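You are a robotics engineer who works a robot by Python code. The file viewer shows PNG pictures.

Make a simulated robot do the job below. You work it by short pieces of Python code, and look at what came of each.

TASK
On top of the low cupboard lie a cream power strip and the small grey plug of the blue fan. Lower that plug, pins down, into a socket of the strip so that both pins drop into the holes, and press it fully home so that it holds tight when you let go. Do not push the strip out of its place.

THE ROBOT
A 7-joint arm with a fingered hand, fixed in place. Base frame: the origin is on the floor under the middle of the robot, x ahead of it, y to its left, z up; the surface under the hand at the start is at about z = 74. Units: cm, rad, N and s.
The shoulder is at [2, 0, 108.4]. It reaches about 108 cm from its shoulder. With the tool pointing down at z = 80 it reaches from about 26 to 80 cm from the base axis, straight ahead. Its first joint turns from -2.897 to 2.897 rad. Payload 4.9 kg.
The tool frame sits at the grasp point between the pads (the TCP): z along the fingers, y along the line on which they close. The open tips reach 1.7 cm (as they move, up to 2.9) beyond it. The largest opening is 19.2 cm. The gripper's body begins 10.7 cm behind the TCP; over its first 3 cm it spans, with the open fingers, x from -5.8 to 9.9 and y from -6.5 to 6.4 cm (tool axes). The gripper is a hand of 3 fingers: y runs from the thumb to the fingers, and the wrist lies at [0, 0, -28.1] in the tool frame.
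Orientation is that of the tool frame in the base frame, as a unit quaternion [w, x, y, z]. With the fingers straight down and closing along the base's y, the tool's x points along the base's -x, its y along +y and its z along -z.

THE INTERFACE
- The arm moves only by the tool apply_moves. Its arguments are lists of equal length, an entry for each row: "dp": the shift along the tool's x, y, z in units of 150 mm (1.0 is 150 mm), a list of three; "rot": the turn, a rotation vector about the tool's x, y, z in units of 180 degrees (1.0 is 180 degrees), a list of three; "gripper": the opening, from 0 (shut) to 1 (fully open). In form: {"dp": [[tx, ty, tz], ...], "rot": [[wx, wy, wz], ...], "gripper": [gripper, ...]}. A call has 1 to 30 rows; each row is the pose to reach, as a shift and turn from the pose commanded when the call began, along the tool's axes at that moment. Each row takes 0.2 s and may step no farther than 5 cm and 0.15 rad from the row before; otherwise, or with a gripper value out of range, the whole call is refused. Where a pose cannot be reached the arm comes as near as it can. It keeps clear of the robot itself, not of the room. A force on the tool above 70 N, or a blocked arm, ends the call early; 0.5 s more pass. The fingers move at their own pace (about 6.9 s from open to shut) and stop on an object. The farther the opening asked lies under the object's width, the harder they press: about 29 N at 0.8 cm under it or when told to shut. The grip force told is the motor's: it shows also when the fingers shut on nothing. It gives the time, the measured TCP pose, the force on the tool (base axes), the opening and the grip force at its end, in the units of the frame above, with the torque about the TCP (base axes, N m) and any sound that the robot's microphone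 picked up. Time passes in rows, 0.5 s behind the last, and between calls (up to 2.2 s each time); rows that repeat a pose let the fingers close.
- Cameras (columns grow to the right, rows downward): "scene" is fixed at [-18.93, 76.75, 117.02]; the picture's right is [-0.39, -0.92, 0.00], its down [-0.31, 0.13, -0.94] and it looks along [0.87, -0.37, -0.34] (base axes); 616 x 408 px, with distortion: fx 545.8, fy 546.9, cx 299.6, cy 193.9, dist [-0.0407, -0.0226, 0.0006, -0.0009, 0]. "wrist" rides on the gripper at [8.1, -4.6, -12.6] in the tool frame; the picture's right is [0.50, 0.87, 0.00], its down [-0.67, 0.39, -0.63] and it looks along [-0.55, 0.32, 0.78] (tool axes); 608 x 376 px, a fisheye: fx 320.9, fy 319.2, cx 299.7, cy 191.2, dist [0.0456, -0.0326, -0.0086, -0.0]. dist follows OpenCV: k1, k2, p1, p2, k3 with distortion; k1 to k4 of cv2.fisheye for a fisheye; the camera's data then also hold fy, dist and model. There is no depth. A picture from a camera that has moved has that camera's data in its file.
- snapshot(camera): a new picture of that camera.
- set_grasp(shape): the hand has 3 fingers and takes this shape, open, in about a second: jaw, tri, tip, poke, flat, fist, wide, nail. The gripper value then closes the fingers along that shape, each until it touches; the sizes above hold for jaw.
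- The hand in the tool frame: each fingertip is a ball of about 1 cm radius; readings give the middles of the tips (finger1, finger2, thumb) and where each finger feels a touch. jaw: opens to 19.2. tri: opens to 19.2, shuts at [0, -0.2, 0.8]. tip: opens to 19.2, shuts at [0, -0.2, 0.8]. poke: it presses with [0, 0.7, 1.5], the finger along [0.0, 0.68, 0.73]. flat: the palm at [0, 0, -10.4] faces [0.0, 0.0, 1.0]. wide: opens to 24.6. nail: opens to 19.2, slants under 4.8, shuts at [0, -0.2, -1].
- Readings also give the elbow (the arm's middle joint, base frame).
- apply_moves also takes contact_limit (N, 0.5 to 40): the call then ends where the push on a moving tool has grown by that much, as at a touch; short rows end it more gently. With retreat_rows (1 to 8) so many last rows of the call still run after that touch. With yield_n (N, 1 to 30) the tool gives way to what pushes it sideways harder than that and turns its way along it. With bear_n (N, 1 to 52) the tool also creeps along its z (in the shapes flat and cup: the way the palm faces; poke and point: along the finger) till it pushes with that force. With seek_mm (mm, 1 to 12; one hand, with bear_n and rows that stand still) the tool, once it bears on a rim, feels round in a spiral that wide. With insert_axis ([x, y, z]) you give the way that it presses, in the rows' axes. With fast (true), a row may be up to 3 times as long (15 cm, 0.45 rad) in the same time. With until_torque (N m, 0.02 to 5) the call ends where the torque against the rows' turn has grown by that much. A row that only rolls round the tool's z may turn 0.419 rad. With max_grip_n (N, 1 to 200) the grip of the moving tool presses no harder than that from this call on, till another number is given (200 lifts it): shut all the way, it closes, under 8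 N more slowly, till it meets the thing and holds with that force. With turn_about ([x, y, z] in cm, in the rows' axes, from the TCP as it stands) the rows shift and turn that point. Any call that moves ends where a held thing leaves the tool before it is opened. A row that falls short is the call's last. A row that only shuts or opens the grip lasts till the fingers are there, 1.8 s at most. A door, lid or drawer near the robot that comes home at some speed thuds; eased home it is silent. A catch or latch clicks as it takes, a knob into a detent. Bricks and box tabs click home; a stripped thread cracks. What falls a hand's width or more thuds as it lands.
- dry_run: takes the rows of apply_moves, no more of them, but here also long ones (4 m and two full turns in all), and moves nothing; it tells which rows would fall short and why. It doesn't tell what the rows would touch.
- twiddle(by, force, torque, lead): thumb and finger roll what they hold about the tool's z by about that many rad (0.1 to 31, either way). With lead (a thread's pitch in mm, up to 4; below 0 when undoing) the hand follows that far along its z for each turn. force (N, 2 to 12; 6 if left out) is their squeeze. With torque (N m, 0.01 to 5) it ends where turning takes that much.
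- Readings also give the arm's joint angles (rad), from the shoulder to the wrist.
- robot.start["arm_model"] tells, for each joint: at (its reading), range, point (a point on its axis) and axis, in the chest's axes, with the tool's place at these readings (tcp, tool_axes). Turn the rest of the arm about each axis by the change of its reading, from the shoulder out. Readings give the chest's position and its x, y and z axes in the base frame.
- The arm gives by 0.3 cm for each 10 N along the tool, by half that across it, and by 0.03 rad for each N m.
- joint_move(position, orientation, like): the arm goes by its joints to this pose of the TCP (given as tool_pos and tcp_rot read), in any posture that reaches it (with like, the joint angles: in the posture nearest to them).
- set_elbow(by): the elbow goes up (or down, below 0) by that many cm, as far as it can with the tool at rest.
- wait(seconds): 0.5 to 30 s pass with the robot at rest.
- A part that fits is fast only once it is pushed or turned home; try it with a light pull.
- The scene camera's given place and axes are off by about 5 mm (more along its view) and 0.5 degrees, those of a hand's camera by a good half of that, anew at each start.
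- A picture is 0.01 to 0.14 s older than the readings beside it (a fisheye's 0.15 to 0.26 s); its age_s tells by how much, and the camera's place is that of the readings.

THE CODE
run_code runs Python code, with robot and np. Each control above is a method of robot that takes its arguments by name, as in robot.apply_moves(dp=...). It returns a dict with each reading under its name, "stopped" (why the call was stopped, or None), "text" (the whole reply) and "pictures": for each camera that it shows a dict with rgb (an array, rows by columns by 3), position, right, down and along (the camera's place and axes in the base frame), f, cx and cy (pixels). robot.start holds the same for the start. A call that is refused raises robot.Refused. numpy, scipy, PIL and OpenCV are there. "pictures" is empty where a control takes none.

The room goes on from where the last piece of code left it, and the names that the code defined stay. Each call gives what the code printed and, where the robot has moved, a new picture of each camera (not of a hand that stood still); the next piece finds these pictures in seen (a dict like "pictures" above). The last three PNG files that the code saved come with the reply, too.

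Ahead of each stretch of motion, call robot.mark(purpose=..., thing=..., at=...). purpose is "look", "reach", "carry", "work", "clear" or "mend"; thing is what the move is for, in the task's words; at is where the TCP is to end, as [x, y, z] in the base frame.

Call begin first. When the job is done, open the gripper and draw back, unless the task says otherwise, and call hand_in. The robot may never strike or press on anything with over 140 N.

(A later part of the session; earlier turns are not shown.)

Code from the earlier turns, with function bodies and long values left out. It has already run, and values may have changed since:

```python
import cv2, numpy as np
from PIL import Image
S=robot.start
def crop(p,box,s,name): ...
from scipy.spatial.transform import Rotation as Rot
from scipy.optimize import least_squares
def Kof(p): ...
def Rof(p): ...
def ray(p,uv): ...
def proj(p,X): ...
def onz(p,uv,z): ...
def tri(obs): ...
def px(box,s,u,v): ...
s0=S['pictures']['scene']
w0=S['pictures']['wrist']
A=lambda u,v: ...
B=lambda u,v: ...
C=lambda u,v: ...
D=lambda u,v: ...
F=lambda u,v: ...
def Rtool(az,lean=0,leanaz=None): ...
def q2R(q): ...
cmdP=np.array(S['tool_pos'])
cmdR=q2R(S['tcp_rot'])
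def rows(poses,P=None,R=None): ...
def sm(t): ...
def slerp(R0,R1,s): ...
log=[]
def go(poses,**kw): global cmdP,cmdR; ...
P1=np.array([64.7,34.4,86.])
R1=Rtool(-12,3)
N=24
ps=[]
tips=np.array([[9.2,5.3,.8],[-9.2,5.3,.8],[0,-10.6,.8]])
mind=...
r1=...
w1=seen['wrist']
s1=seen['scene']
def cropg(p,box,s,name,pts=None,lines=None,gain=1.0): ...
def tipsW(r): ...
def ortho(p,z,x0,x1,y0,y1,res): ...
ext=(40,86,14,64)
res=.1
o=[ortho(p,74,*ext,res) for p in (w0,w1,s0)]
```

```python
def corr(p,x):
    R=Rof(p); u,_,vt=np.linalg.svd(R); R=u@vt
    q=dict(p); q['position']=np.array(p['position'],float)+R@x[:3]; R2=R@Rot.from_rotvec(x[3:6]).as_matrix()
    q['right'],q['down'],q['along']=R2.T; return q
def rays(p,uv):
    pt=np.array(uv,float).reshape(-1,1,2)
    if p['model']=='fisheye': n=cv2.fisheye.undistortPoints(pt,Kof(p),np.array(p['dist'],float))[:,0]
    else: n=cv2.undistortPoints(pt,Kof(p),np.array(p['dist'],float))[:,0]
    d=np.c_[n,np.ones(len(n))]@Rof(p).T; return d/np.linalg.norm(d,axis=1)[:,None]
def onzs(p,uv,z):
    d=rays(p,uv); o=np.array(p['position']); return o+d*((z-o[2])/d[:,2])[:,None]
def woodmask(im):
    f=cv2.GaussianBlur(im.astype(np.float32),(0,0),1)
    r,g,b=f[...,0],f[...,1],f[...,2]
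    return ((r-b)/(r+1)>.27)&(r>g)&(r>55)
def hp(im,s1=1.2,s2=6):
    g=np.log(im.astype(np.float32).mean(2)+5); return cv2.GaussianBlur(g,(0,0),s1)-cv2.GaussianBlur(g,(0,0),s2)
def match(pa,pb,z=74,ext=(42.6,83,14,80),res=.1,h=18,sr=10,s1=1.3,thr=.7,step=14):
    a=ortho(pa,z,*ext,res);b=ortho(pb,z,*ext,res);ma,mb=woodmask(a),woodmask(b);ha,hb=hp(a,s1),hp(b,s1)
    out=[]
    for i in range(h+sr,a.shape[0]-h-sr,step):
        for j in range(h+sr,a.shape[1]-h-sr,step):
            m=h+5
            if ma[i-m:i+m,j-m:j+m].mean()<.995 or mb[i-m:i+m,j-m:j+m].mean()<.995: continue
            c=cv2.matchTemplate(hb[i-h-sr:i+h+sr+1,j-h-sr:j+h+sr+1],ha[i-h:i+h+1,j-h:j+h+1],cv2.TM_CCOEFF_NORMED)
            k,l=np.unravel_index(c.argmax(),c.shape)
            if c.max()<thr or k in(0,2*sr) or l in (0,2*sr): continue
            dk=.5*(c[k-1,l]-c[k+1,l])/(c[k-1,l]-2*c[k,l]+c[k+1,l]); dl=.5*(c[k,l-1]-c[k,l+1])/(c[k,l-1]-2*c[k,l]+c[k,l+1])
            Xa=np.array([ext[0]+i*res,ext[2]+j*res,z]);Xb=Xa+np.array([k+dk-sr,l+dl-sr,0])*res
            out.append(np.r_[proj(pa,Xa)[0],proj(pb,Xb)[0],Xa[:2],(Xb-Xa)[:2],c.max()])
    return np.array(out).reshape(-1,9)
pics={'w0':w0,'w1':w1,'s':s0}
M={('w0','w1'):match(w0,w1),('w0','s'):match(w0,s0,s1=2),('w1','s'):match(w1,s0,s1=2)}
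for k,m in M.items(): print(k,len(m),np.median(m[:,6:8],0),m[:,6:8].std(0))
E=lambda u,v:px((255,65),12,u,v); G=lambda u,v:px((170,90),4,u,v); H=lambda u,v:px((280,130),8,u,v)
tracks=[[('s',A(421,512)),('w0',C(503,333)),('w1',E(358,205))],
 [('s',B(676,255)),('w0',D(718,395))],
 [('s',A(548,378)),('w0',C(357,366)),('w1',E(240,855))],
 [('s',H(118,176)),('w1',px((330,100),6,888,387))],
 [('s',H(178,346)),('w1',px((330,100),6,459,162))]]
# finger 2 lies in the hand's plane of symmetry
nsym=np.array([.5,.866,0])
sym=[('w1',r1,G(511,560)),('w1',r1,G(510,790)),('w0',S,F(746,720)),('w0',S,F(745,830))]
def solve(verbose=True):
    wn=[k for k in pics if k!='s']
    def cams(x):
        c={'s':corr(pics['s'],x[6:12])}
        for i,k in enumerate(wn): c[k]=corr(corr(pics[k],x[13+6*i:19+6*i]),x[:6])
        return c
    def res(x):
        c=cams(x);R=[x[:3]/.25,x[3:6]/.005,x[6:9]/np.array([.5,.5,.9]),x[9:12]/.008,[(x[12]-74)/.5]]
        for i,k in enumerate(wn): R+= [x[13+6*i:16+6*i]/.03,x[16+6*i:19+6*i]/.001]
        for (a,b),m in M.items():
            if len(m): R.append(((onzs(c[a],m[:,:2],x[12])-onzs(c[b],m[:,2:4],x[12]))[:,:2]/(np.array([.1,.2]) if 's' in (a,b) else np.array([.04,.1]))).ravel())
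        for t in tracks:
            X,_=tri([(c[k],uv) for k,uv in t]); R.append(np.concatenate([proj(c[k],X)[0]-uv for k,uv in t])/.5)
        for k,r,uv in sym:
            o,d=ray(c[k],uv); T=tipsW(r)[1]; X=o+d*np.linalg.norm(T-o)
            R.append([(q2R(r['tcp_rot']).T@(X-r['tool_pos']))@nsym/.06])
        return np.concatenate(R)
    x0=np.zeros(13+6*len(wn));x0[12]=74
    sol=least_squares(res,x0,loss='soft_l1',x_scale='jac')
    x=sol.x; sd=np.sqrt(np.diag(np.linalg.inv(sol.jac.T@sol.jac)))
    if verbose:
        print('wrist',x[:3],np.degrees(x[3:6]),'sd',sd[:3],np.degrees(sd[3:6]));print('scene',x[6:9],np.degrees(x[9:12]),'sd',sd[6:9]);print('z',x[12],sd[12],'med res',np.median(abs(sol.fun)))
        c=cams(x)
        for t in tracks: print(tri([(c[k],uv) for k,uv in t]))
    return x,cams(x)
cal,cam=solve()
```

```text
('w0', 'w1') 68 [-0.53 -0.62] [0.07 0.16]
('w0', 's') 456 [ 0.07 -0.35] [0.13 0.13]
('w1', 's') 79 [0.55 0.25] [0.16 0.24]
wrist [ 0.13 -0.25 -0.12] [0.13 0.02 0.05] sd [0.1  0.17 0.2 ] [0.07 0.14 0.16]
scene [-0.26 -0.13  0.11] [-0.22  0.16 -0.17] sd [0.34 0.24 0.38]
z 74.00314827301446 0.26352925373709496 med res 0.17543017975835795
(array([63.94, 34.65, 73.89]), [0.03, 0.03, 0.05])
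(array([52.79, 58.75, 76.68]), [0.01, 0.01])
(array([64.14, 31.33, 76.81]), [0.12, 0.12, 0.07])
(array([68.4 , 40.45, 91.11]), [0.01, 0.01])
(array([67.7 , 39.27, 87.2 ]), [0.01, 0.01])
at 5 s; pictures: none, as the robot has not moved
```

```python
np.set_printoptions(precision=3,suppress=True)
for r,p in ((S,w0),(r1,w1),(r1,r1['pictures'].get('wrist',w1))):
    R=q2R(r['tcp_rot']); print(R.T@(p['position']-r['tool_pos']),(R.T@Rof(p)).T.ravel())
print('vs cmd',cmdR.T@(w1['position']-cmdP),(cmdR.T@Rof(w1)).T.ravel())
for k,r,uv in sym:
    o,d=ray(cam[k],uv); T=tipsW(r)[1]; X=o+d*np.linalg.norm(T-o); print(k,(q2R(r['tcp_rot']).T@(X-r['tool_pos']))@nsym)
from scipy.spatial import ConvexHull
ii=np.arange(300)+.5;ph=np.arccos(1-2*ii/300);th=np.pi*(1+5**.5)*ii
sph=np.c_[np.cos(th)*np.sin(ph),np.sin(th)*np.sin(ph),np.cos(ph)]
sg=np.array([[a,b,c] for a in(-1,1) for b in(-1,1) for c in(-1,1)])
def body(dim): return ((sg*(np.array(dim[:3])-dim[3]))[:,None]+sph[None]*dim[3]).reshape(-1,3)
def sil(p,c,R,dim):
    uv=proj(p,body(dim)@R.T+c); h=ConvexHull(uv); return uv[h.vertices],h.equations
outl={'w1':[E(*u) for u in [(480,141),(540,155),(620,195),(700,235),(760,282),(776,340),(786,410),(768,470),(700,565),(630,670),(560,768),(500,798),(420,772),(250,690),(216,630),(215,560),(225,495),(300,360),(345,275),(385,200),(430,155)]],
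 'w0':[C(*u) for u in [(495,574),(540,543),(578,508),(583,470),(572,435),(530,392),(462,340),(425,360),(368,425),(370,470),(430,525)]],
 's':[A(*u) for u in [(400,331),(450,329),(497,360),(502,410),(485,440),(440,441),(370,440),(340,400),(338,365),(350,336)]]}
def fres(x):
    c=x[:3];R=Rot.from_rotvec([0,0,x[3]]).as_matrix()@Rot.from_rotvec([x[8],0,0]).as_matrix();dim=x[4:8];out=[]
    for k,u in outl.items():
        _,eq=sil(cam[k],c,R,dim); out.append((np.array(u)@eq[:,:2].T+eq[:,2]).max(1))
    pin=c+R@np.array([-.95,x[10],-x[9]]);pin2=c+R@np.array([.95,x[10],-x[9]])
    for k,uv in [('s',A(421,508)),('w0',C(503,340)),('w1',E(360,222))]: out.append(proj(cam[k],pin)[0]-uv)
    out.append(proj(cam['s'],pin2)[0]-A(398,477))
    return np.concatenate(out)
f=least_squares(fres,[64.9,34.3,76.8,-.2,1.2,1.7,1,.35,0,2.9,0],diff_step=1e-4,x_scale='jac');print(f.x,np.degrees(f.x[[3,8]]),f.fun.std())
pc=f.x[:3];pR=Rot.from_rotvec([0,0,f.x[3]]).as_matrix()@Rot.from_rotvec([f.x[8],0,0]).as_matrix();dim=f.x[4:8]
def L(v): return list(zip(v,np.roll(v,1,0)))
cropg(w1,(255,65,335,150),8,'a.png',lines=L(sil(cam['w1'],pc,pR,dim)[0]),gain=1.3)
cropg(w0,(315,155,370,205),12,'b.png',lines=L(sil(cam['w0'],pc,pR,dim)[0]),gain=1.3)
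cropg(s0,(310,210,360,250),14,'c.png',lines=L(sil(cam['s'],pc,pR,dim)[0]),gain=1.6)
```

```text
[  8.24   -4.615 -12.671] [ 0.499  0.867 -0.002 -0.672  0.385 -0.633 -0.547  0.317  0.774]
[  7.948  -4.774 -12.805] [ 0.5    0.866  0.001 -0.671  0.388 -0.632 -0.547  0.315  0.775]
[  7.948  -4.774 -12.805] [ 0.5    0.866  0.001 -0.671  0.388 -0.632 -0.547  0.315  0.775]
vs cmd [  8.004  -4.878 -12.693] [ 0.5    0.866 -0.001 -0.67   0.386 -0.634 -0.548  0.318  0.773]
w1 -0.10796509699262322
w1 -0.12409755744993227
w0 0.08596251793910245
w0 0.051807272274369175
[64.876 34.29  76.707 -0.184  1.271  1.76   1.13   0.61   0.083  2.713
 -0.053] [-10.526   4.747] 0.24776795483671657
at 5 s; pictures: a.png, b.png, c.png
```

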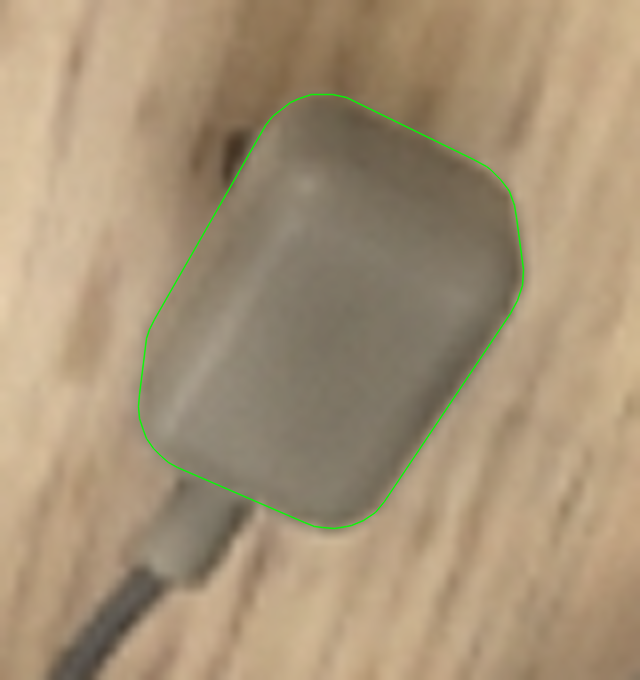

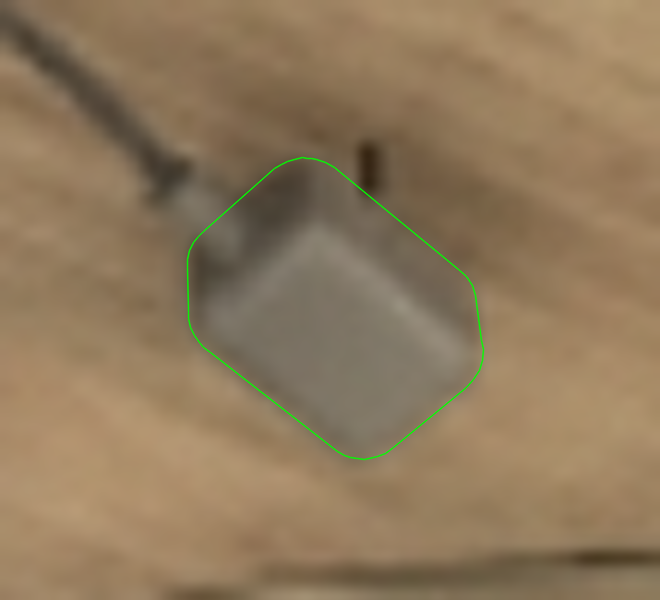

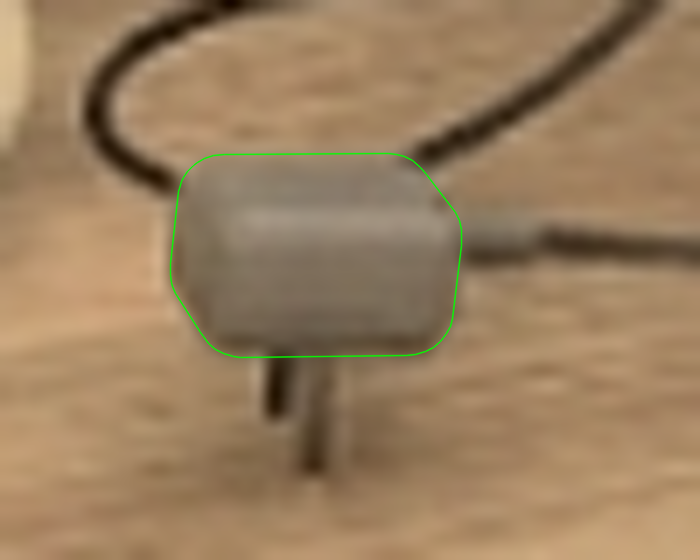

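```python
nC=np.array([8.06,-4.65,-12.64])
RC=np.array([[.5,.866,0],[-.6713,.3876,-.632],[-.5473,.316,.775]]).T
u,_,vt=np.linalg.svd(RC);RC=u@vt
def toolof(p):
    u,_,vt=np.linalg.svd(Rof(p));R=u@vt@RC.T; return np.array(p['position'])-R@nC,R
am=S['arm_model']
def fk(q):
    P=np.array(am['tcp'],float);R=np.array(am['tool_axes']).T
    for i in range(6,-1,-1):
        a=np.array(am['axis'][i]);Q=Rot.from_rotvec(a/np.linalg.norm(a)*(q[i]-am['at'][i])).as_matrix();pt=np.array(am['point'][i])
        P=pt+Q@(P-pt);R=Q@R
    return P+[0,0,108.4],R
for r,p in((S,w0),(r1,w1)): print(r['tool_pos'],toolof(p)[0],fk(r['joint angles'])[0])
def tipsC(r,p): P,R=toolof(p); return np.array(r['fingertips'])@R.T+P
def solve(verbose=True):
    wn=[k for k in pics if k!='s']
    def cams(x):
        c={'s':corr(pics['s'],x[6:12])}
        for i,k in enumerate(wn):
            c[k+'n']=corr(pics[k],x[13+6*i:19+6*i]); c[k]=corr(c[k+'n'],x[:6])
        return c
    def res(x):
        c=cams(x);R=[x[:3]/.22,x[3:6]/.004,x[6:9]/np.array([.4,.4,.8]),x[9:12]/.007,[(x[12]-74)/.3]]
        for i,k in enumerate(wn): R+= [x[13+6*i:16+6*i]/.04,x[16+6*i:19+6*i]/.001]
        for (a,b),m in M.items():
            if len(m): R.append(((onzs(c[a],m[:,:2],x[12])-onzs(c[b],m[:,2:4],x[12]))[:,:2]/(np.array([.1,.2]) if 's' in (a,b) else np.array([.04,.1]))).ravel())
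        for t in tracks:
            X,_=tri([(c[k],uv) for k,uv in t]); R.append(np.concatenate([proj(c[k],X)[0]-uv for k,uv in t])/.5)
        for k,r,uv in sym:
            o,d=ray(c[k],uv); P,Rt=toolof(c[k+'n']); T=tipsC(r,c[k+'n'])[1]; X=o+d*np.linalg.norm(T-o)
            R.append([(Rt.T@(X-P))@nsym/.04])
        return np.concatenate(R)
    x0=np.zeros(13+6*len(wn));x0[12]=74
    sol=least_squares(res,x0,loss='soft_l1',x_scale='jac')
    x=sol.x; sd=np.sqrt(np.diag(np.linalg.inv(sol.jac.T@sol.jac)))
    if verbose:
        print('wrist',x[:3],np.degrees(x[3:6]),'sd',sd[:3],np.degrees(sd[3:6]));print('scene',x[6:9],np.degrees(x[9:12]),'sd',sd[6:9]);print('z',x[12],sd[12],'med res',np.median(abs(sol.fun)),sol.fun[-len(sym):])
        c=cams(x)
        for t in tracks: print(tri([(c[k],uv) for k,uv in t]))
    return x,cams(x)
cal,cam=solve()
f=least_squares(fres,f.x,diff_step=1e-4,x_scale='jac');print(f.x,np.degrees(f.x[[3,8]]),f.fun.std())
def balls(p,T,r=1.0):
    out=[]
    for t in T:
        uv=proj(p,t+sph*r); out+=L(uv[ConvexHull(uv).vertices])
    return out
T=tipsC(r1,cam['w1n'])
cropg(w1,(170,90,440,290),4,'b.png',lines=balls(cam['w1'],T),gain=1.3)
cropg(s1,(280,130,390,255),8,'c.png',lines=balls(cam['s'],T),gain=1.6)
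```

```text
[50.87, 18.36, 103.5] [ 50.693  18.413 103.539] [ 50.739  18.389 103.426]
[64.65, 34.45, 85.91] [64.485 34.368 86.065] [64.618 34.411 86.063]
wrist [ 0.106 -0.273 -0.108] [ 0.136  0.067 -0.009] sd [0.053 0.14  0.172] [0.07  0.105 0.121]
scene [-0.115 -0.11   0.164] [-0.224  0.095 -0.205] sd [0.25  0.192 0.398]
z 74.02699752141548 0.20974622723389313 med res 0.17244662523040688 [-0.144 -0.461  0.475 -0.213]
(array([63.85 , 34.663, 73.913]), [0.03, 0.03, 0.05])
(array([52.684, 58.714, 76.704]), [0.01, 0.01])
(array([64.053, 31.349, 76.826]), [0.12, 0.12, 0.07])
(array([68.302, 40.462, 91.108]), [0.01, 0.01])
(array([67.599, 39.281, 87.197]), [0.01, 0.01])
[64.784 34.303 76.727 -0.182  1.27   1.758  1.13   0.613  0.087  2.709
 -0.064] [-10.442   4.969] 0.24775348177605336
at 5 s; pictures: b.png, c.png
```

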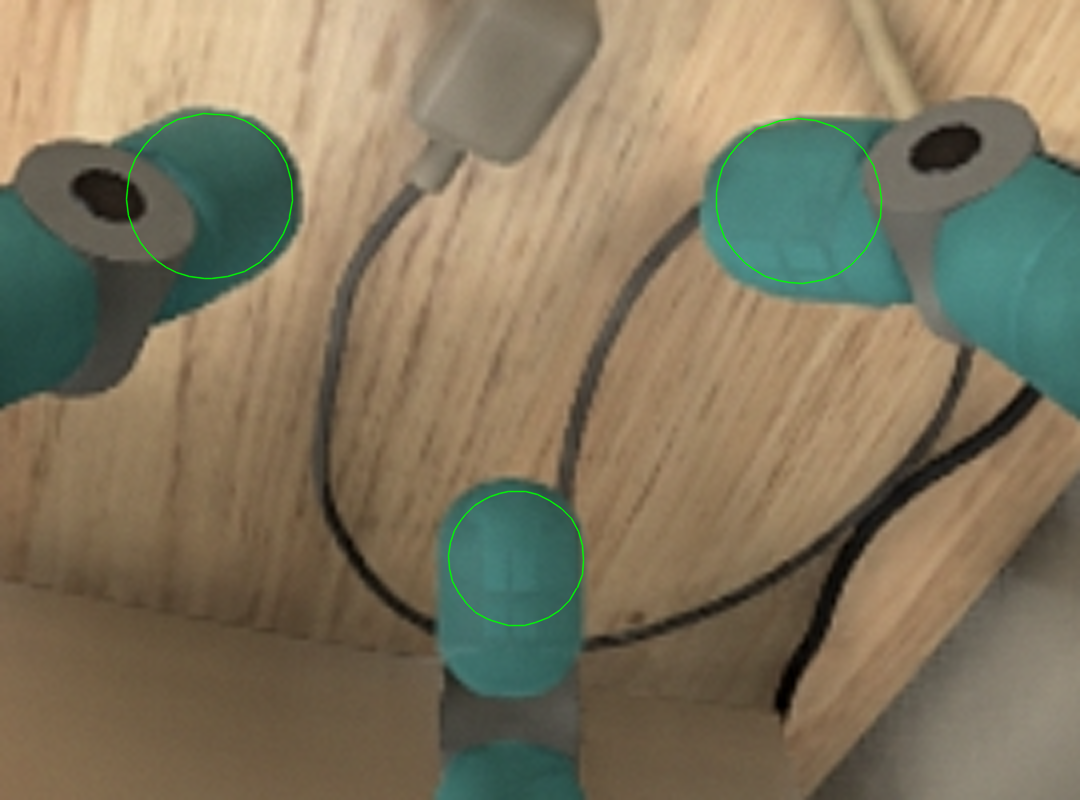

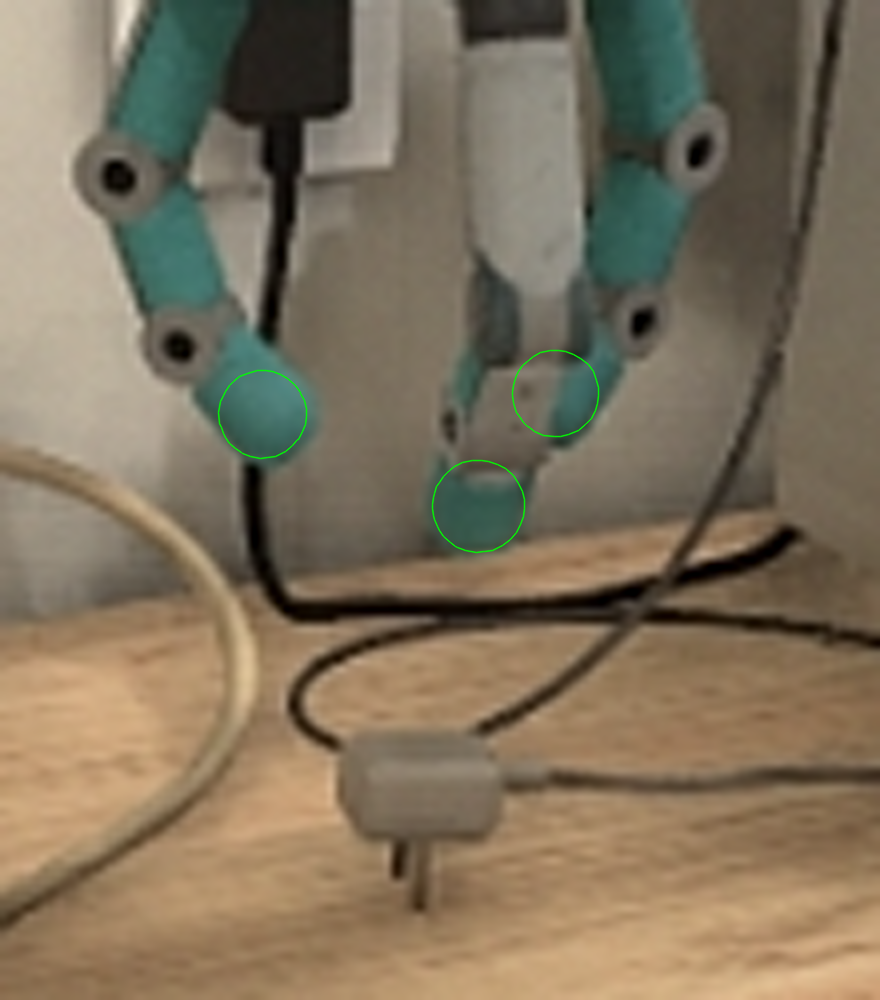

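```python
cmdP=np.array([64.55,34.40,86.04])
def path(P,R,g0,g1,N):
    return [(cmdP+(np.array(P)-cmdP)*sm(i/N),slerp(cmdR,R,sm(i/N)),g0+(g1-g0)*i/N) for i in range(1,N+1)]
Pg=np.array([65.25,34.22,77.75]);Rg=Rtool(-10.5,3)
robot.mark(purpose='reach',thing='small grey plug',at=Pg.tolist())
r2=go(path(Pg,Rg,6.5/19.2,5.4/19.2,9))
```

```text
t: 7.5
tool_pos: [65.24, 34.27, 77.69]
tcp_rot: [0.018, 0.769, 0.639, 0.017]
ft_force: [-0.9, 0.0, -0.9]
moment: [-0.03, 0.01, 0.01]
opening: 5.42
grip_force: 0.0
shape: jaw
fingertips: [[3.18, 1.8, 0.82], [-3.25, 1.85, 0.66], [0.0, -3.65, 0.84]]
joint angles: [-0.604, 0.887, 0.255, 0.967, -0.042, 0.997, 0.81]
elbow: [28.21, 18.17, 123.76]
joints allow a turn about the tool's z of: [2.094, -3.665]
chest position: [0.06, 0.07, 108.33]
chest axes: [[1.0, -0.0004, -0.0001], [0.0004, 1.0, -0.0001], [0.0001, 0.0001, 1.0]]
at 7 s; pictures: scene, wrist
```

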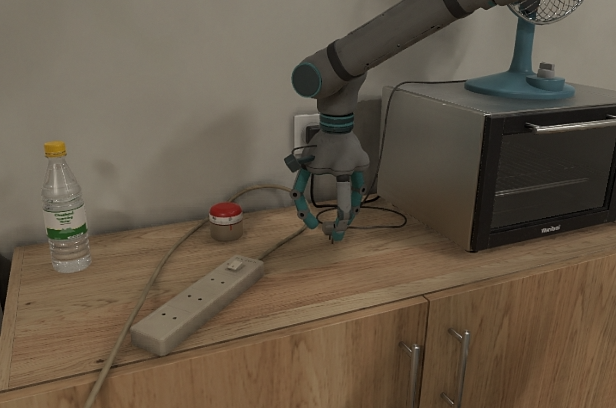

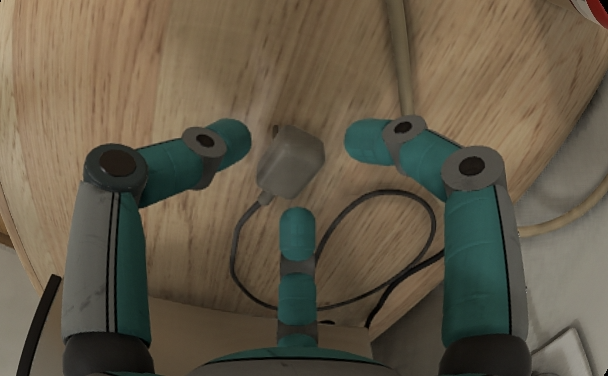

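```python
w2=seen['wrist'];s2=seen['scene']
pics['w2']=w2
M[('w1','w2')]=match(w1,w2,s1=1);M[('w0','w2')]=match(w0,w2)
sym.append(('w2',r2,(297.2,235)))
cal,cam=solve()
print(toolof(cam['w2n'])[0],fk(r2['joint angles'])[0])
f=least_squares(fres,f.x,diff_step=1e-4,x_scale='jac');print(f.x,np.degrees(f.x[[3,8]]),f.fun.std())
pc=f.x[:3];pR=Rot.from_rotvec([0,0,f.x[3]]).as_matrix()@Rot.from_rotvec([f.x[8],0,0]).as_matrix();dim=f.x[4:8]
cropg(w2,(245,115,335,210),11,'a.png',gain=1.7)
cropg(w2,(200,100,400,270),6,'b.png',gain=1.7,lines=L(sil(cam['w2'],pc,pR,dim)[0])+balls(cam['w2'],tipsC(r2,cam['w2n'])))
cropg(s2,(295,195,375,255),12,'c.png',gain=2)
```

```text
wrist [ 0.108 -0.304 -0.212] [ 0.095  0.078 -0.031] sd [0.048 0.146 0.18 ] [0.064 0.099 0.113]
scene [-0.101 -0.062 -0.269] [-0.229  0.03  -0.208] sd [0.242 0.205 0.34 ]
z 73.92620657488979 0.2197471605597859 med res 0.1752393692008436 [-0.007 -0.297  0.685  0.019 -0.219]
(array([63.868, 34.735, 73.807]), [0.04, 0.04, 0.05])
(array([52.638, 58.874, 76.615]), [0.01, 0.01])
(array([64.073, 31.406, 76.733]), [0.11, 0.11, 0.07])
(array([68.347, 40.552, 91.081]), [0.01, 0.01])
(array([67.635, 39.37 , 87.153]), [0.01, 0.01])
[65.219 34.206 77.931] [65.264 34.158 77.729]
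[64.806 34.376 76.634 -0.181  1.276  1.768  1.132  0.615  0.091  2.723
 -0.075] [-10.364   5.209] 0.2480882178007383
at 7 s; pictures: a.png, b.png, c.png
```

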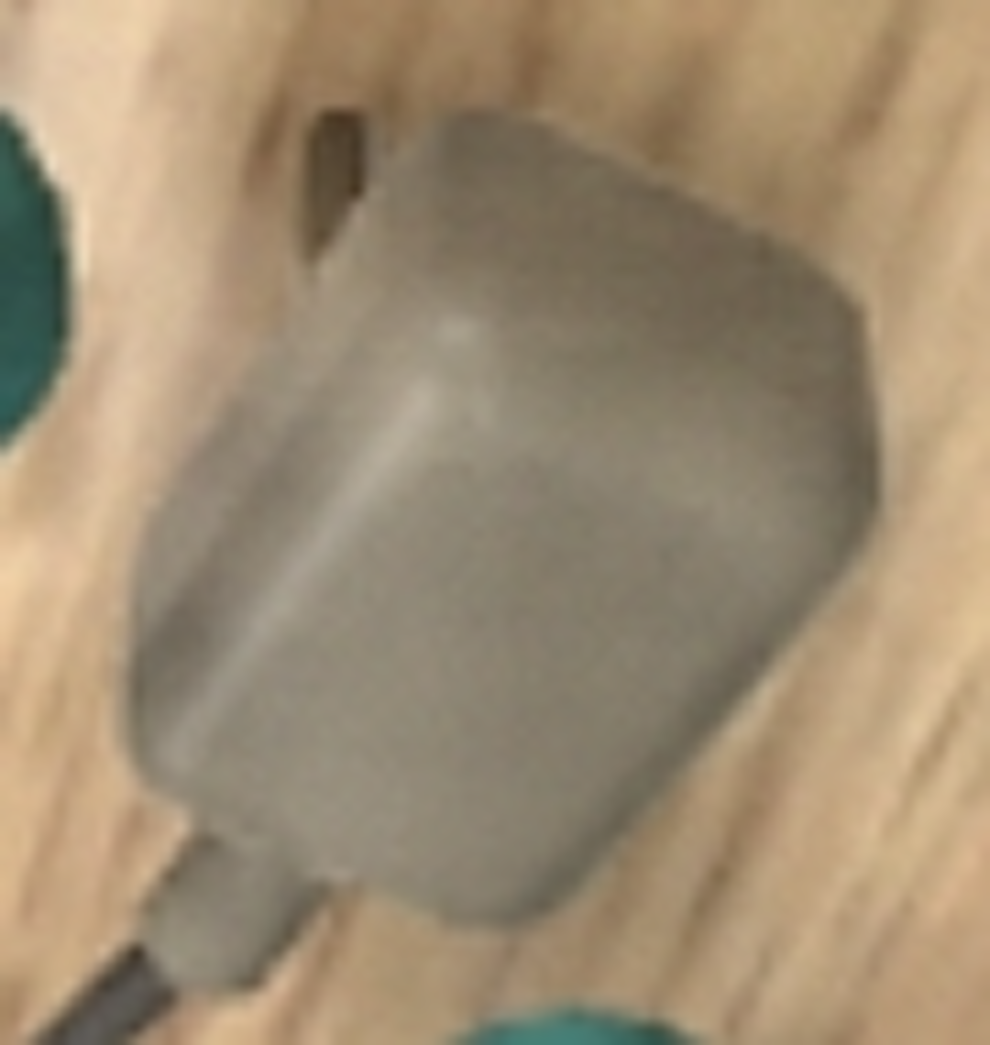

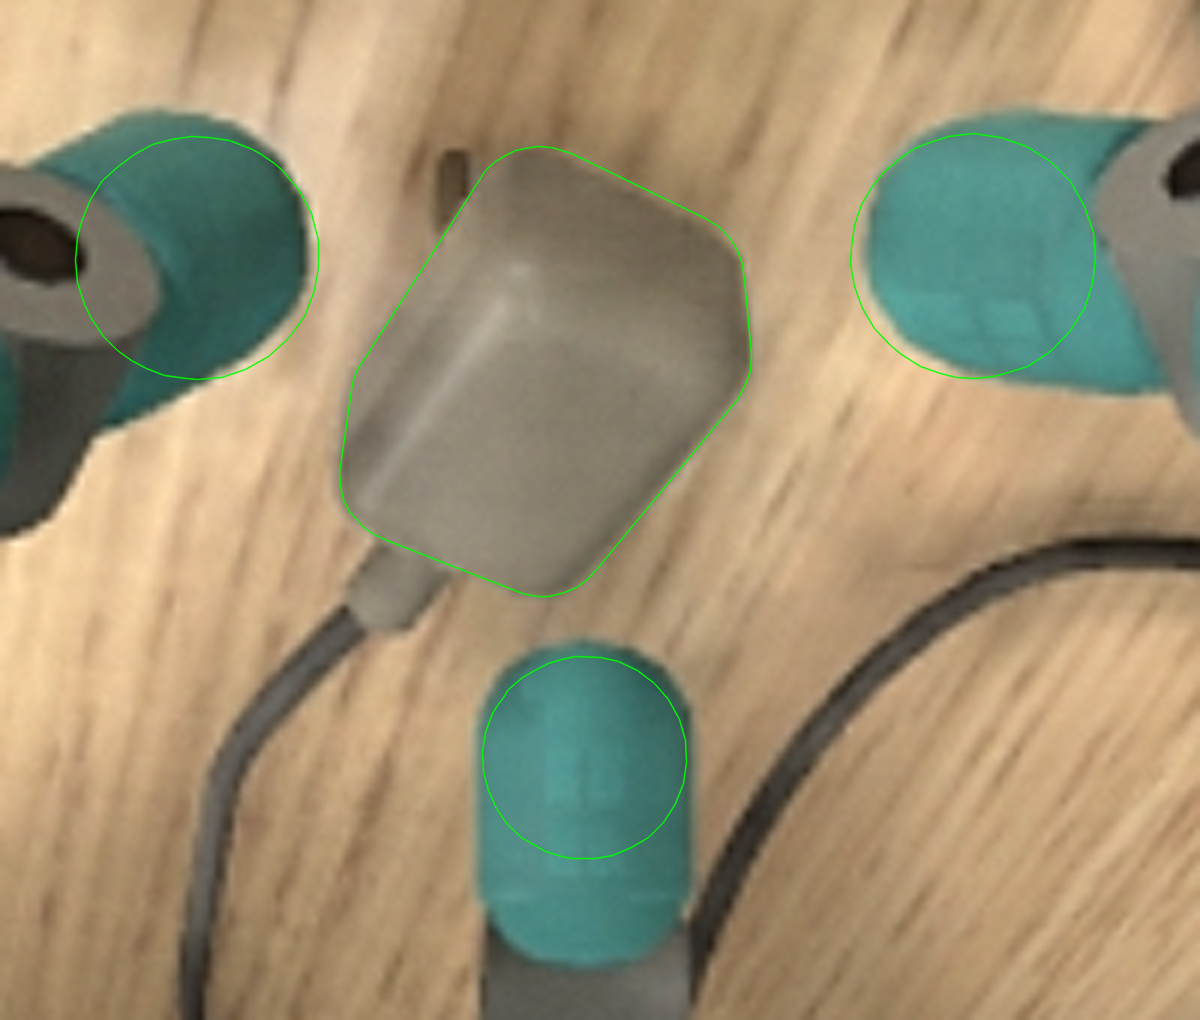

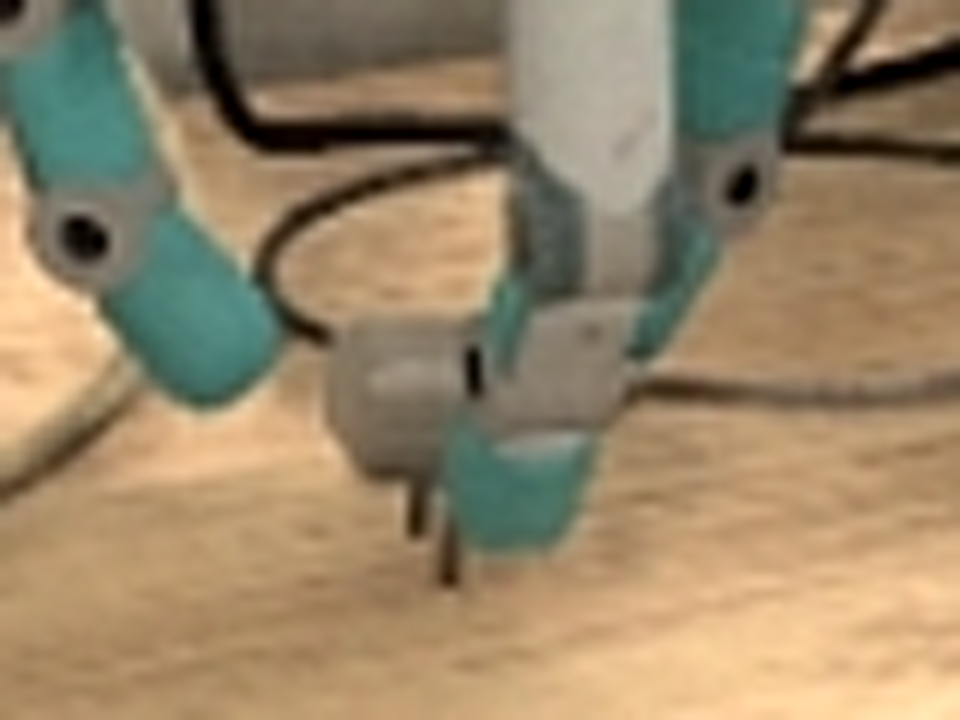

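```python
rs=robot.snapshot(camera='wrist');print(rs['text']);w2b=rs['pictures']['wrist']
print(w2['position'],w2b['position'],np.abs(w2b['rgb'].astype(float)-w2['rgb']).mean())
I=lambda u,v:px((245,115),11,u,v)
outl['w2']=[I(*u) for u in [(440,114),(490,107),(540,117),(620,158),(720,210),(810,260),(860,300),(872,380),(881,470),(874,535),(820,605),(740,700),(650,805),(560,905),(500,930),(440,920),(350,880),(170,800),(130,755),(127,680),(135,580),(155,500),(220,410),(315,272),(365,195)]]
def PR(x): return Rot.from_rotvec([0,0,x[3]]).as_matrix()@Rot.from_rotvec([x[8],0,0]).as_matrix()
def body(dim):
    r=np.where(sg[:,2:]>0,dim[3],dim[4])
    return ((sg*(np.array(dim[:3])-r))[:,None]+sph[None]*r[:,None]).reshape(-1,3)
def fres(x):
    c=x[:3];R=PR(x);dim=np.r_[x[4:8],x[11]];out=[]
    for k,u in outl.items():
        _,eq=sil(cam[k],c,R,dim); out.append((np.array(u)@eq[:,:2].T+eq[:,2]).max(1))
    pin=c+R@np.array([-.95,x[10],-x[9]]);pin2=c+R@np.array([.95,x[10],-x[9]])
    for k,uv in [('s',A(421,508)),('w0',C(503,340)),('w1',E(360,222)),('w2',I(337,132))]: out.append(proj(cam[k],pin)[0]-uv)
    out.append(proj(cam['s'],pin2)[0]-A(398,477));out.append([x[10]*20])
    return np.concatenate(out)
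f=least_squares(fres,np.r_[f.x[:11],.4],diff_step=1e-4,x_scale='jac');print(f.x,np.degrees(f.x[[3,8]]),f.fun.std())
pc=f.x[:3];pR=PR(f.x);dim=np.r_[f.x[4:8],f.x[11]];pinL=f.x[9]
P,R=toolof(cam['w2n']);print('plug in tool',R.T@(pc-P),R.T@pR)
cropg(w2b,(200,100,400,270),6,'b.png',gain=1.7,lines=L(sil(cam['w2'],pc,pR,dim)[0])+balls(cam['w2'],tipsC(r2,cam['w2n'])))
cropg(s2,(295,195,375,255),12,'c.png',gain=2,lines=L(sil(cam['s'],pc,pR,dim)[0])+balls(cam['s'],tipsC(r2,cam['w2n'])))
```

```text
taken
[61.49 43.1  90.28] [61.49 43.1  90.28] 1.4187940346211272
[64.789 34.371 76.667 -0.198  1.272  1.754  1.087  0.592  0.068  2.771
 -0.008  0.555] [-11.351   3.897] 0.2973736006462866
plug in tool [ 0.08  -0.516  1.24 ] [[-0.015  0.998 -0.065]
 [ 0.999  0.018  0.049]
 [ 0.05  -0.064 -0.997]]
at 7 s; pictures: b.png, c.png
```

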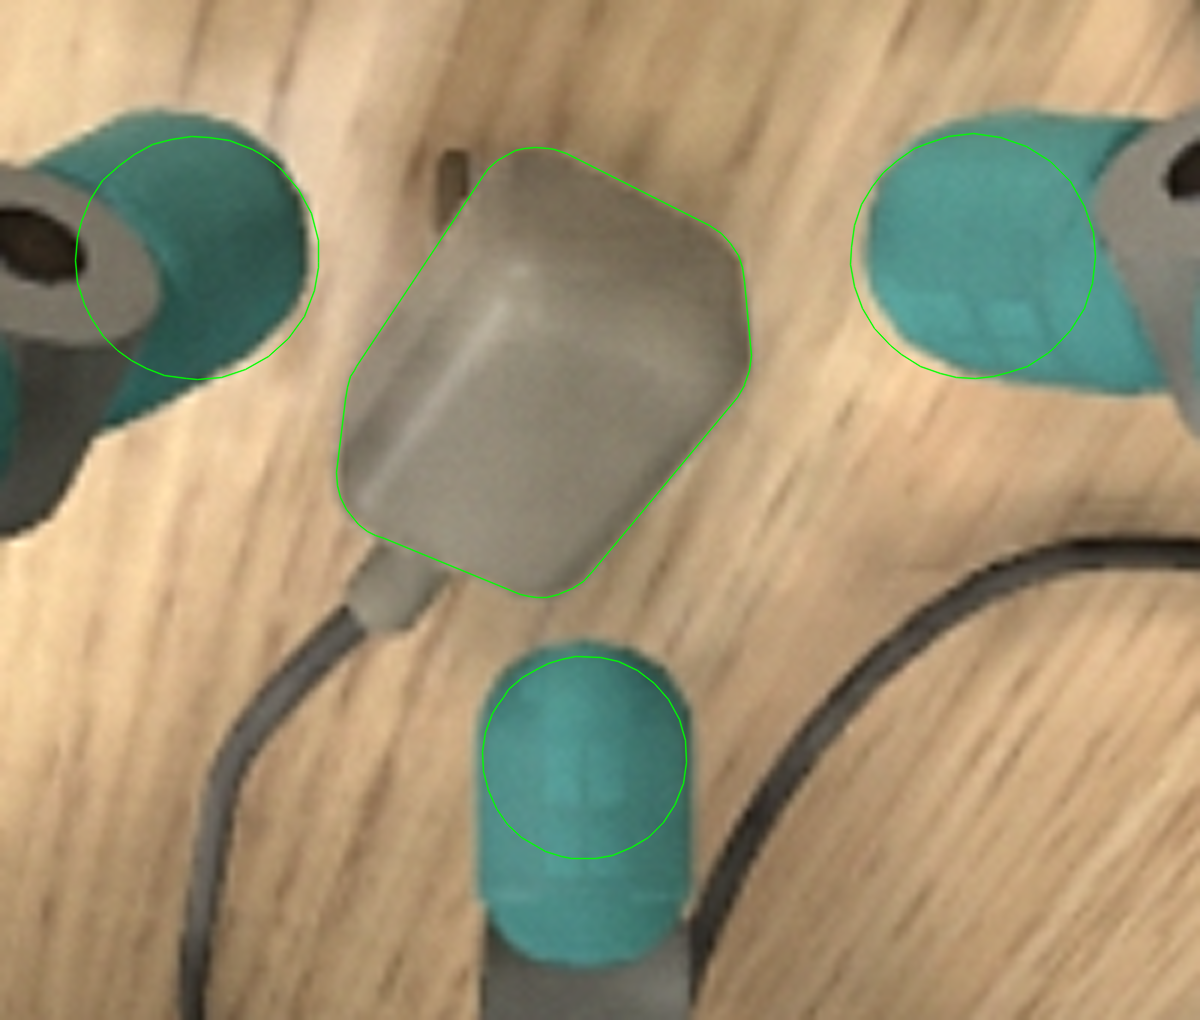

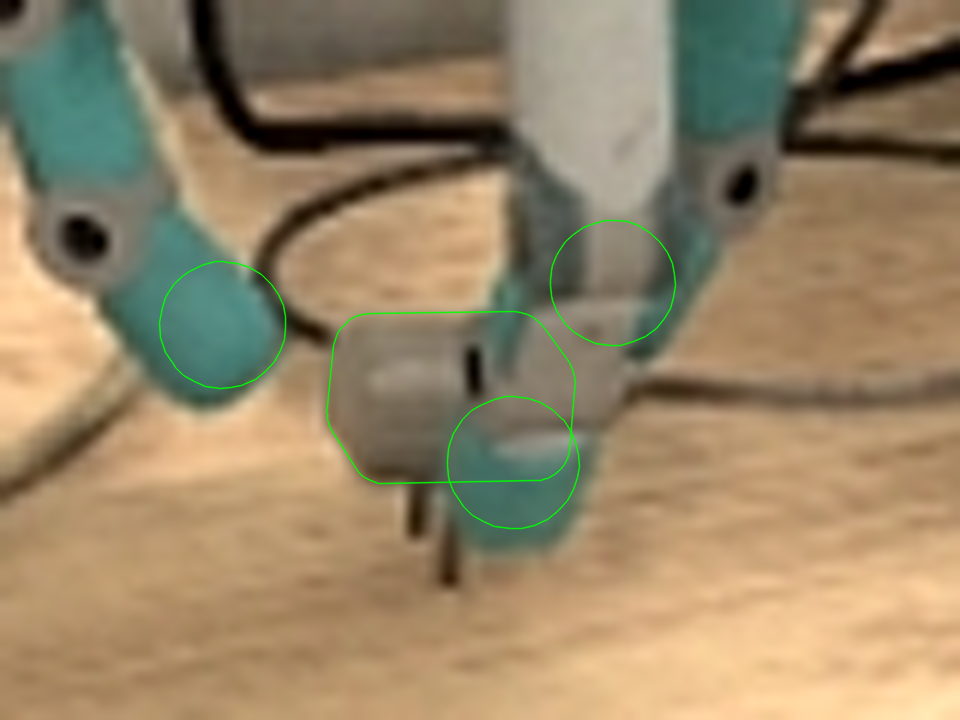

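```python
ax=np.array([np.cos(np.radians(-11)),np.sin(np.radians(-11)),0])
Rg2=Rot.from_rotvec(ax*np.radians(2.5)).as_matrix()@Rtool(-11,3)
Pg2=cmdP+cmdR@[.06,0,.8]-Rg2@[0,0,.8]+[0,0,.13]
robot.mark(purpose='reach',thing='small grey plug',at=Pg2.tolist())
ps=path(Pg2,Rg2,5.4/19.2,4.6/19.2,3)+[(Pg2,Rg2,0)]*3
r3=go(ps,max_grip_n=7)
```

```text
t: 9.7
tool_pos: [65.43, 34.29, 77.83]
tcp_rot: [0.006, 0.772, 0.635, 0.033]
ft_force: [0.0, 1.1, 0.0]
mean force: [-0.1, 0.03, 0.4]
moment: [0.0, -0.03, 0.03]
opening: 3.49
grip_force: 4.6
shape: jaw
fingertips: [[2.17, 1.32, 0.63], [-2.22, 1.31, 0.65], [-0.08, -2.69, 0.7]]
touch: [[1.53, 0.81, 0.68], [-1.99, 0.64, 0.77], [-0.03, -1.8, 0.7]]
joint angles: [-0.593, 0.859, 0.269, 0.993, -0.007, 0.955, 0.792]
elbow: [28.08, 17.59, 124.34]
joints allow a turn about the tool's z of: [2.094, -3.665]
chest position: [0.06, 0.07, 108.33]
chest axes: [[1.0, -0.0004, -0.0001], [0.0004, 1.0, -0.0001], [0.0001, 0.0001, 1.0]]
at 10 s; pictures: scene, wrist
```

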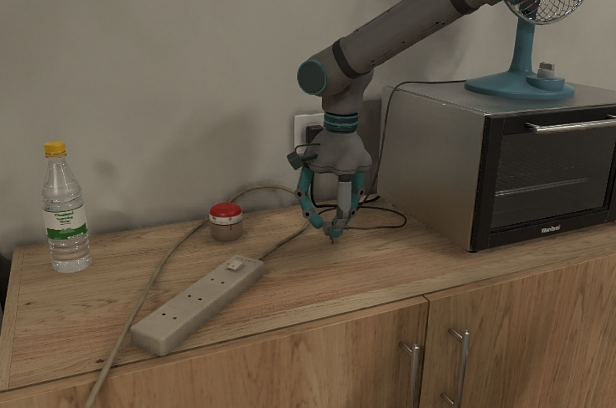

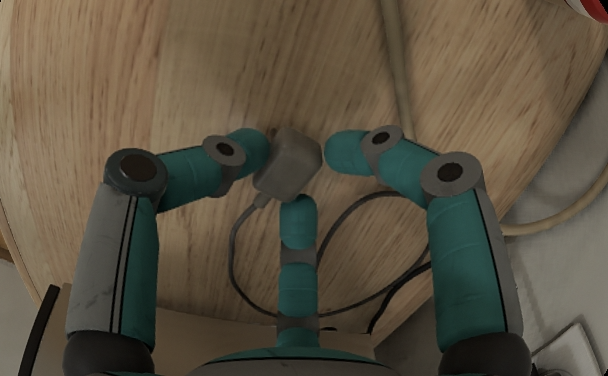

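```python
w3=seen['wrist'];s3=seen['scene']
cropg(w3,(225,110,365,230),8,'a.png',gain=1.9)
r4=go([(cmdP,cmdR,0)]*3,max_grip_n=24)
w4=robot.snapshot(camera='wrist')['pictures']['wrist']
cropg(w4,(225,110,365,230),8,'b.png',gain=1.9)
```

```text
t: 10.8
tool_pos: [65.44, 34.29, 77.84]
tcp_rot: [0.006, 0.772, 0.635, 0.033]
ft_force: [-0.3, 0.1, 0.0]
mean force: [-0.05, 0.12, 0.3]
moment: [0.0, -0.01, 0.0]
opening: 3.25
grip_force: 17.1
shape: jaw
fingertips: [[1.56, 1.31, 0.46], [-1.23, 1.01, 0.39], [-0.08, -2.68, 0.87]]
touch: [[1.08, 0.84, 0.45], [-1.16, 0.3, 0.54], [-0.25, -2.08, 0.65]]
joint angles: [-0.593, 0.859, 0.267, 0.993, -0.007, 0.955, 0.792]
elbow: [28.08, 17.59, 124.34]
joints allow a turn about the tool's z of: [2.094, -3.665]
chest position: [0.06, 0.07, 108.33]
chest axes: [[1.0, -0.0004, -0.0001], [0.0004, 1.0, -0.0001], [0.0001, 0.0001, 1.0]]
at 11 s; pictures: scene, wrist, a.png, b.png
```

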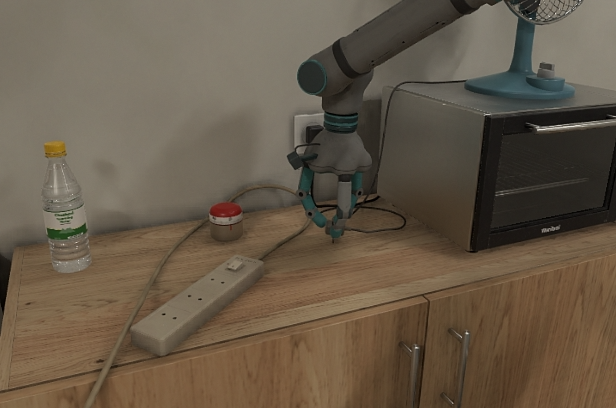

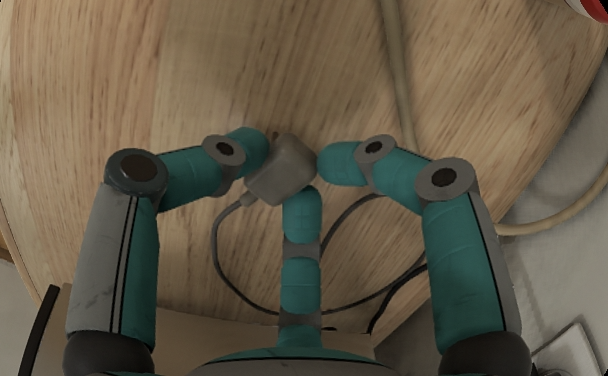

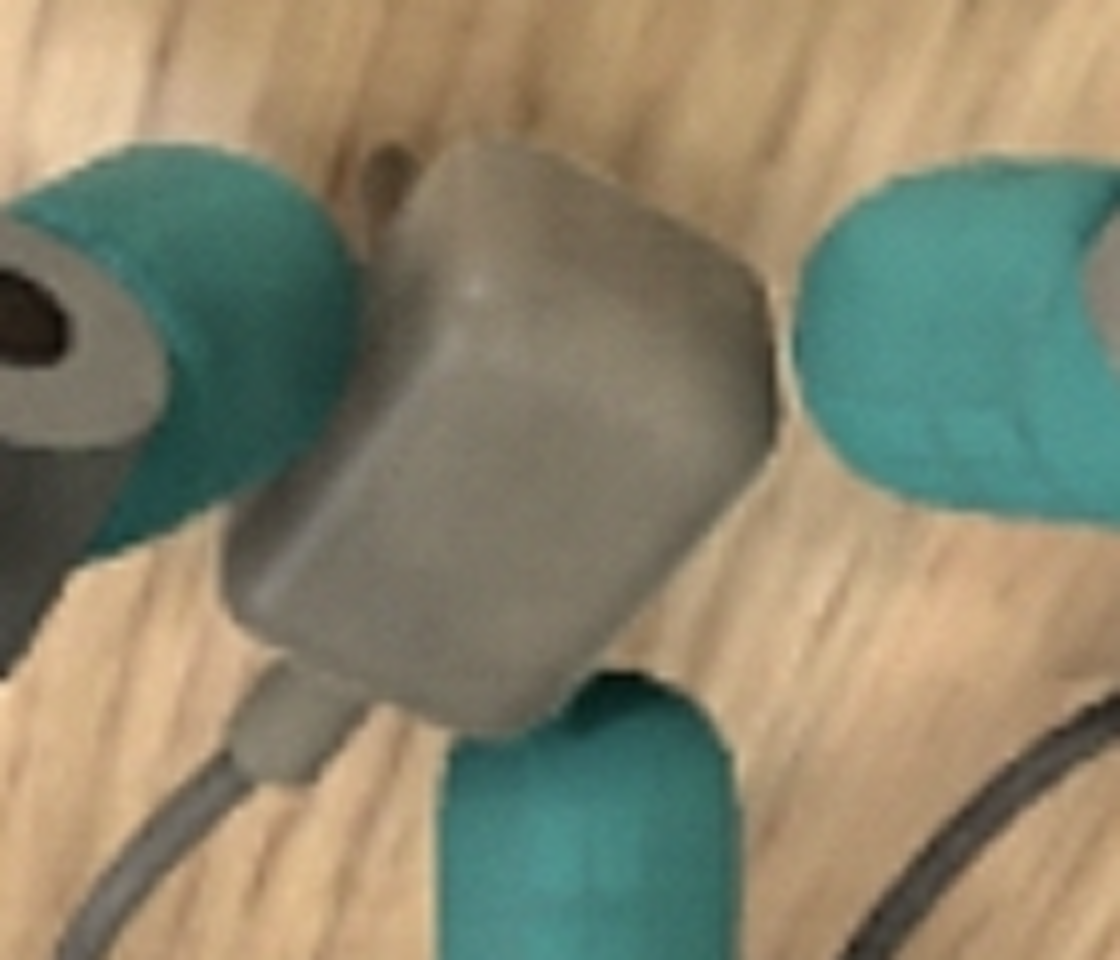

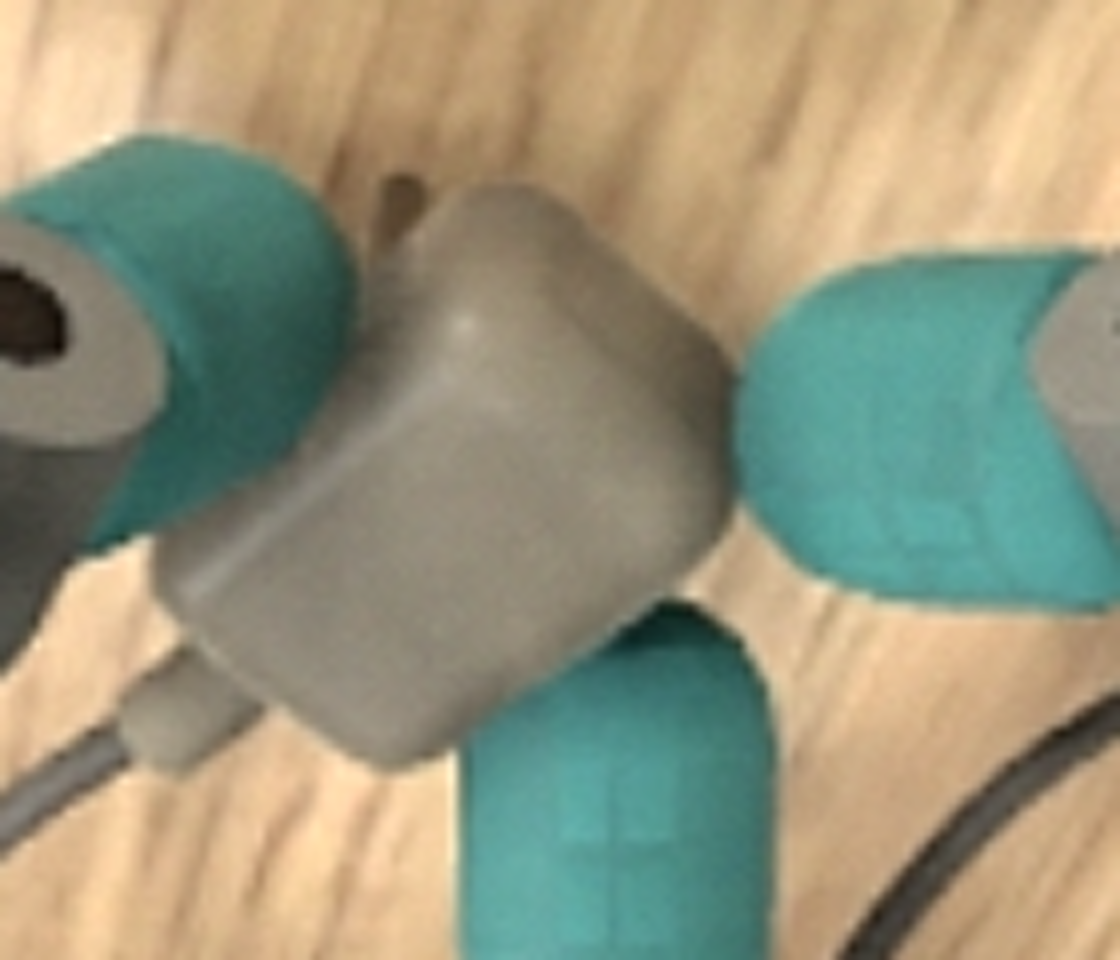

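```python
w5=seen['wrist'];s5=seen['scene']
cropg(w5,(235,120,335,220),10,'a.png',gain=1.7)
cropg(s5,(295,195,375,255),12,'b.png',gain=2)
print(np.abs(w5['rgb'][120:220,235:335].astype(float)-w4['rgb'][120:220,235:335]).mean())
```

```text
1.1103
at 11 s; pictures: a.png, b.png
```

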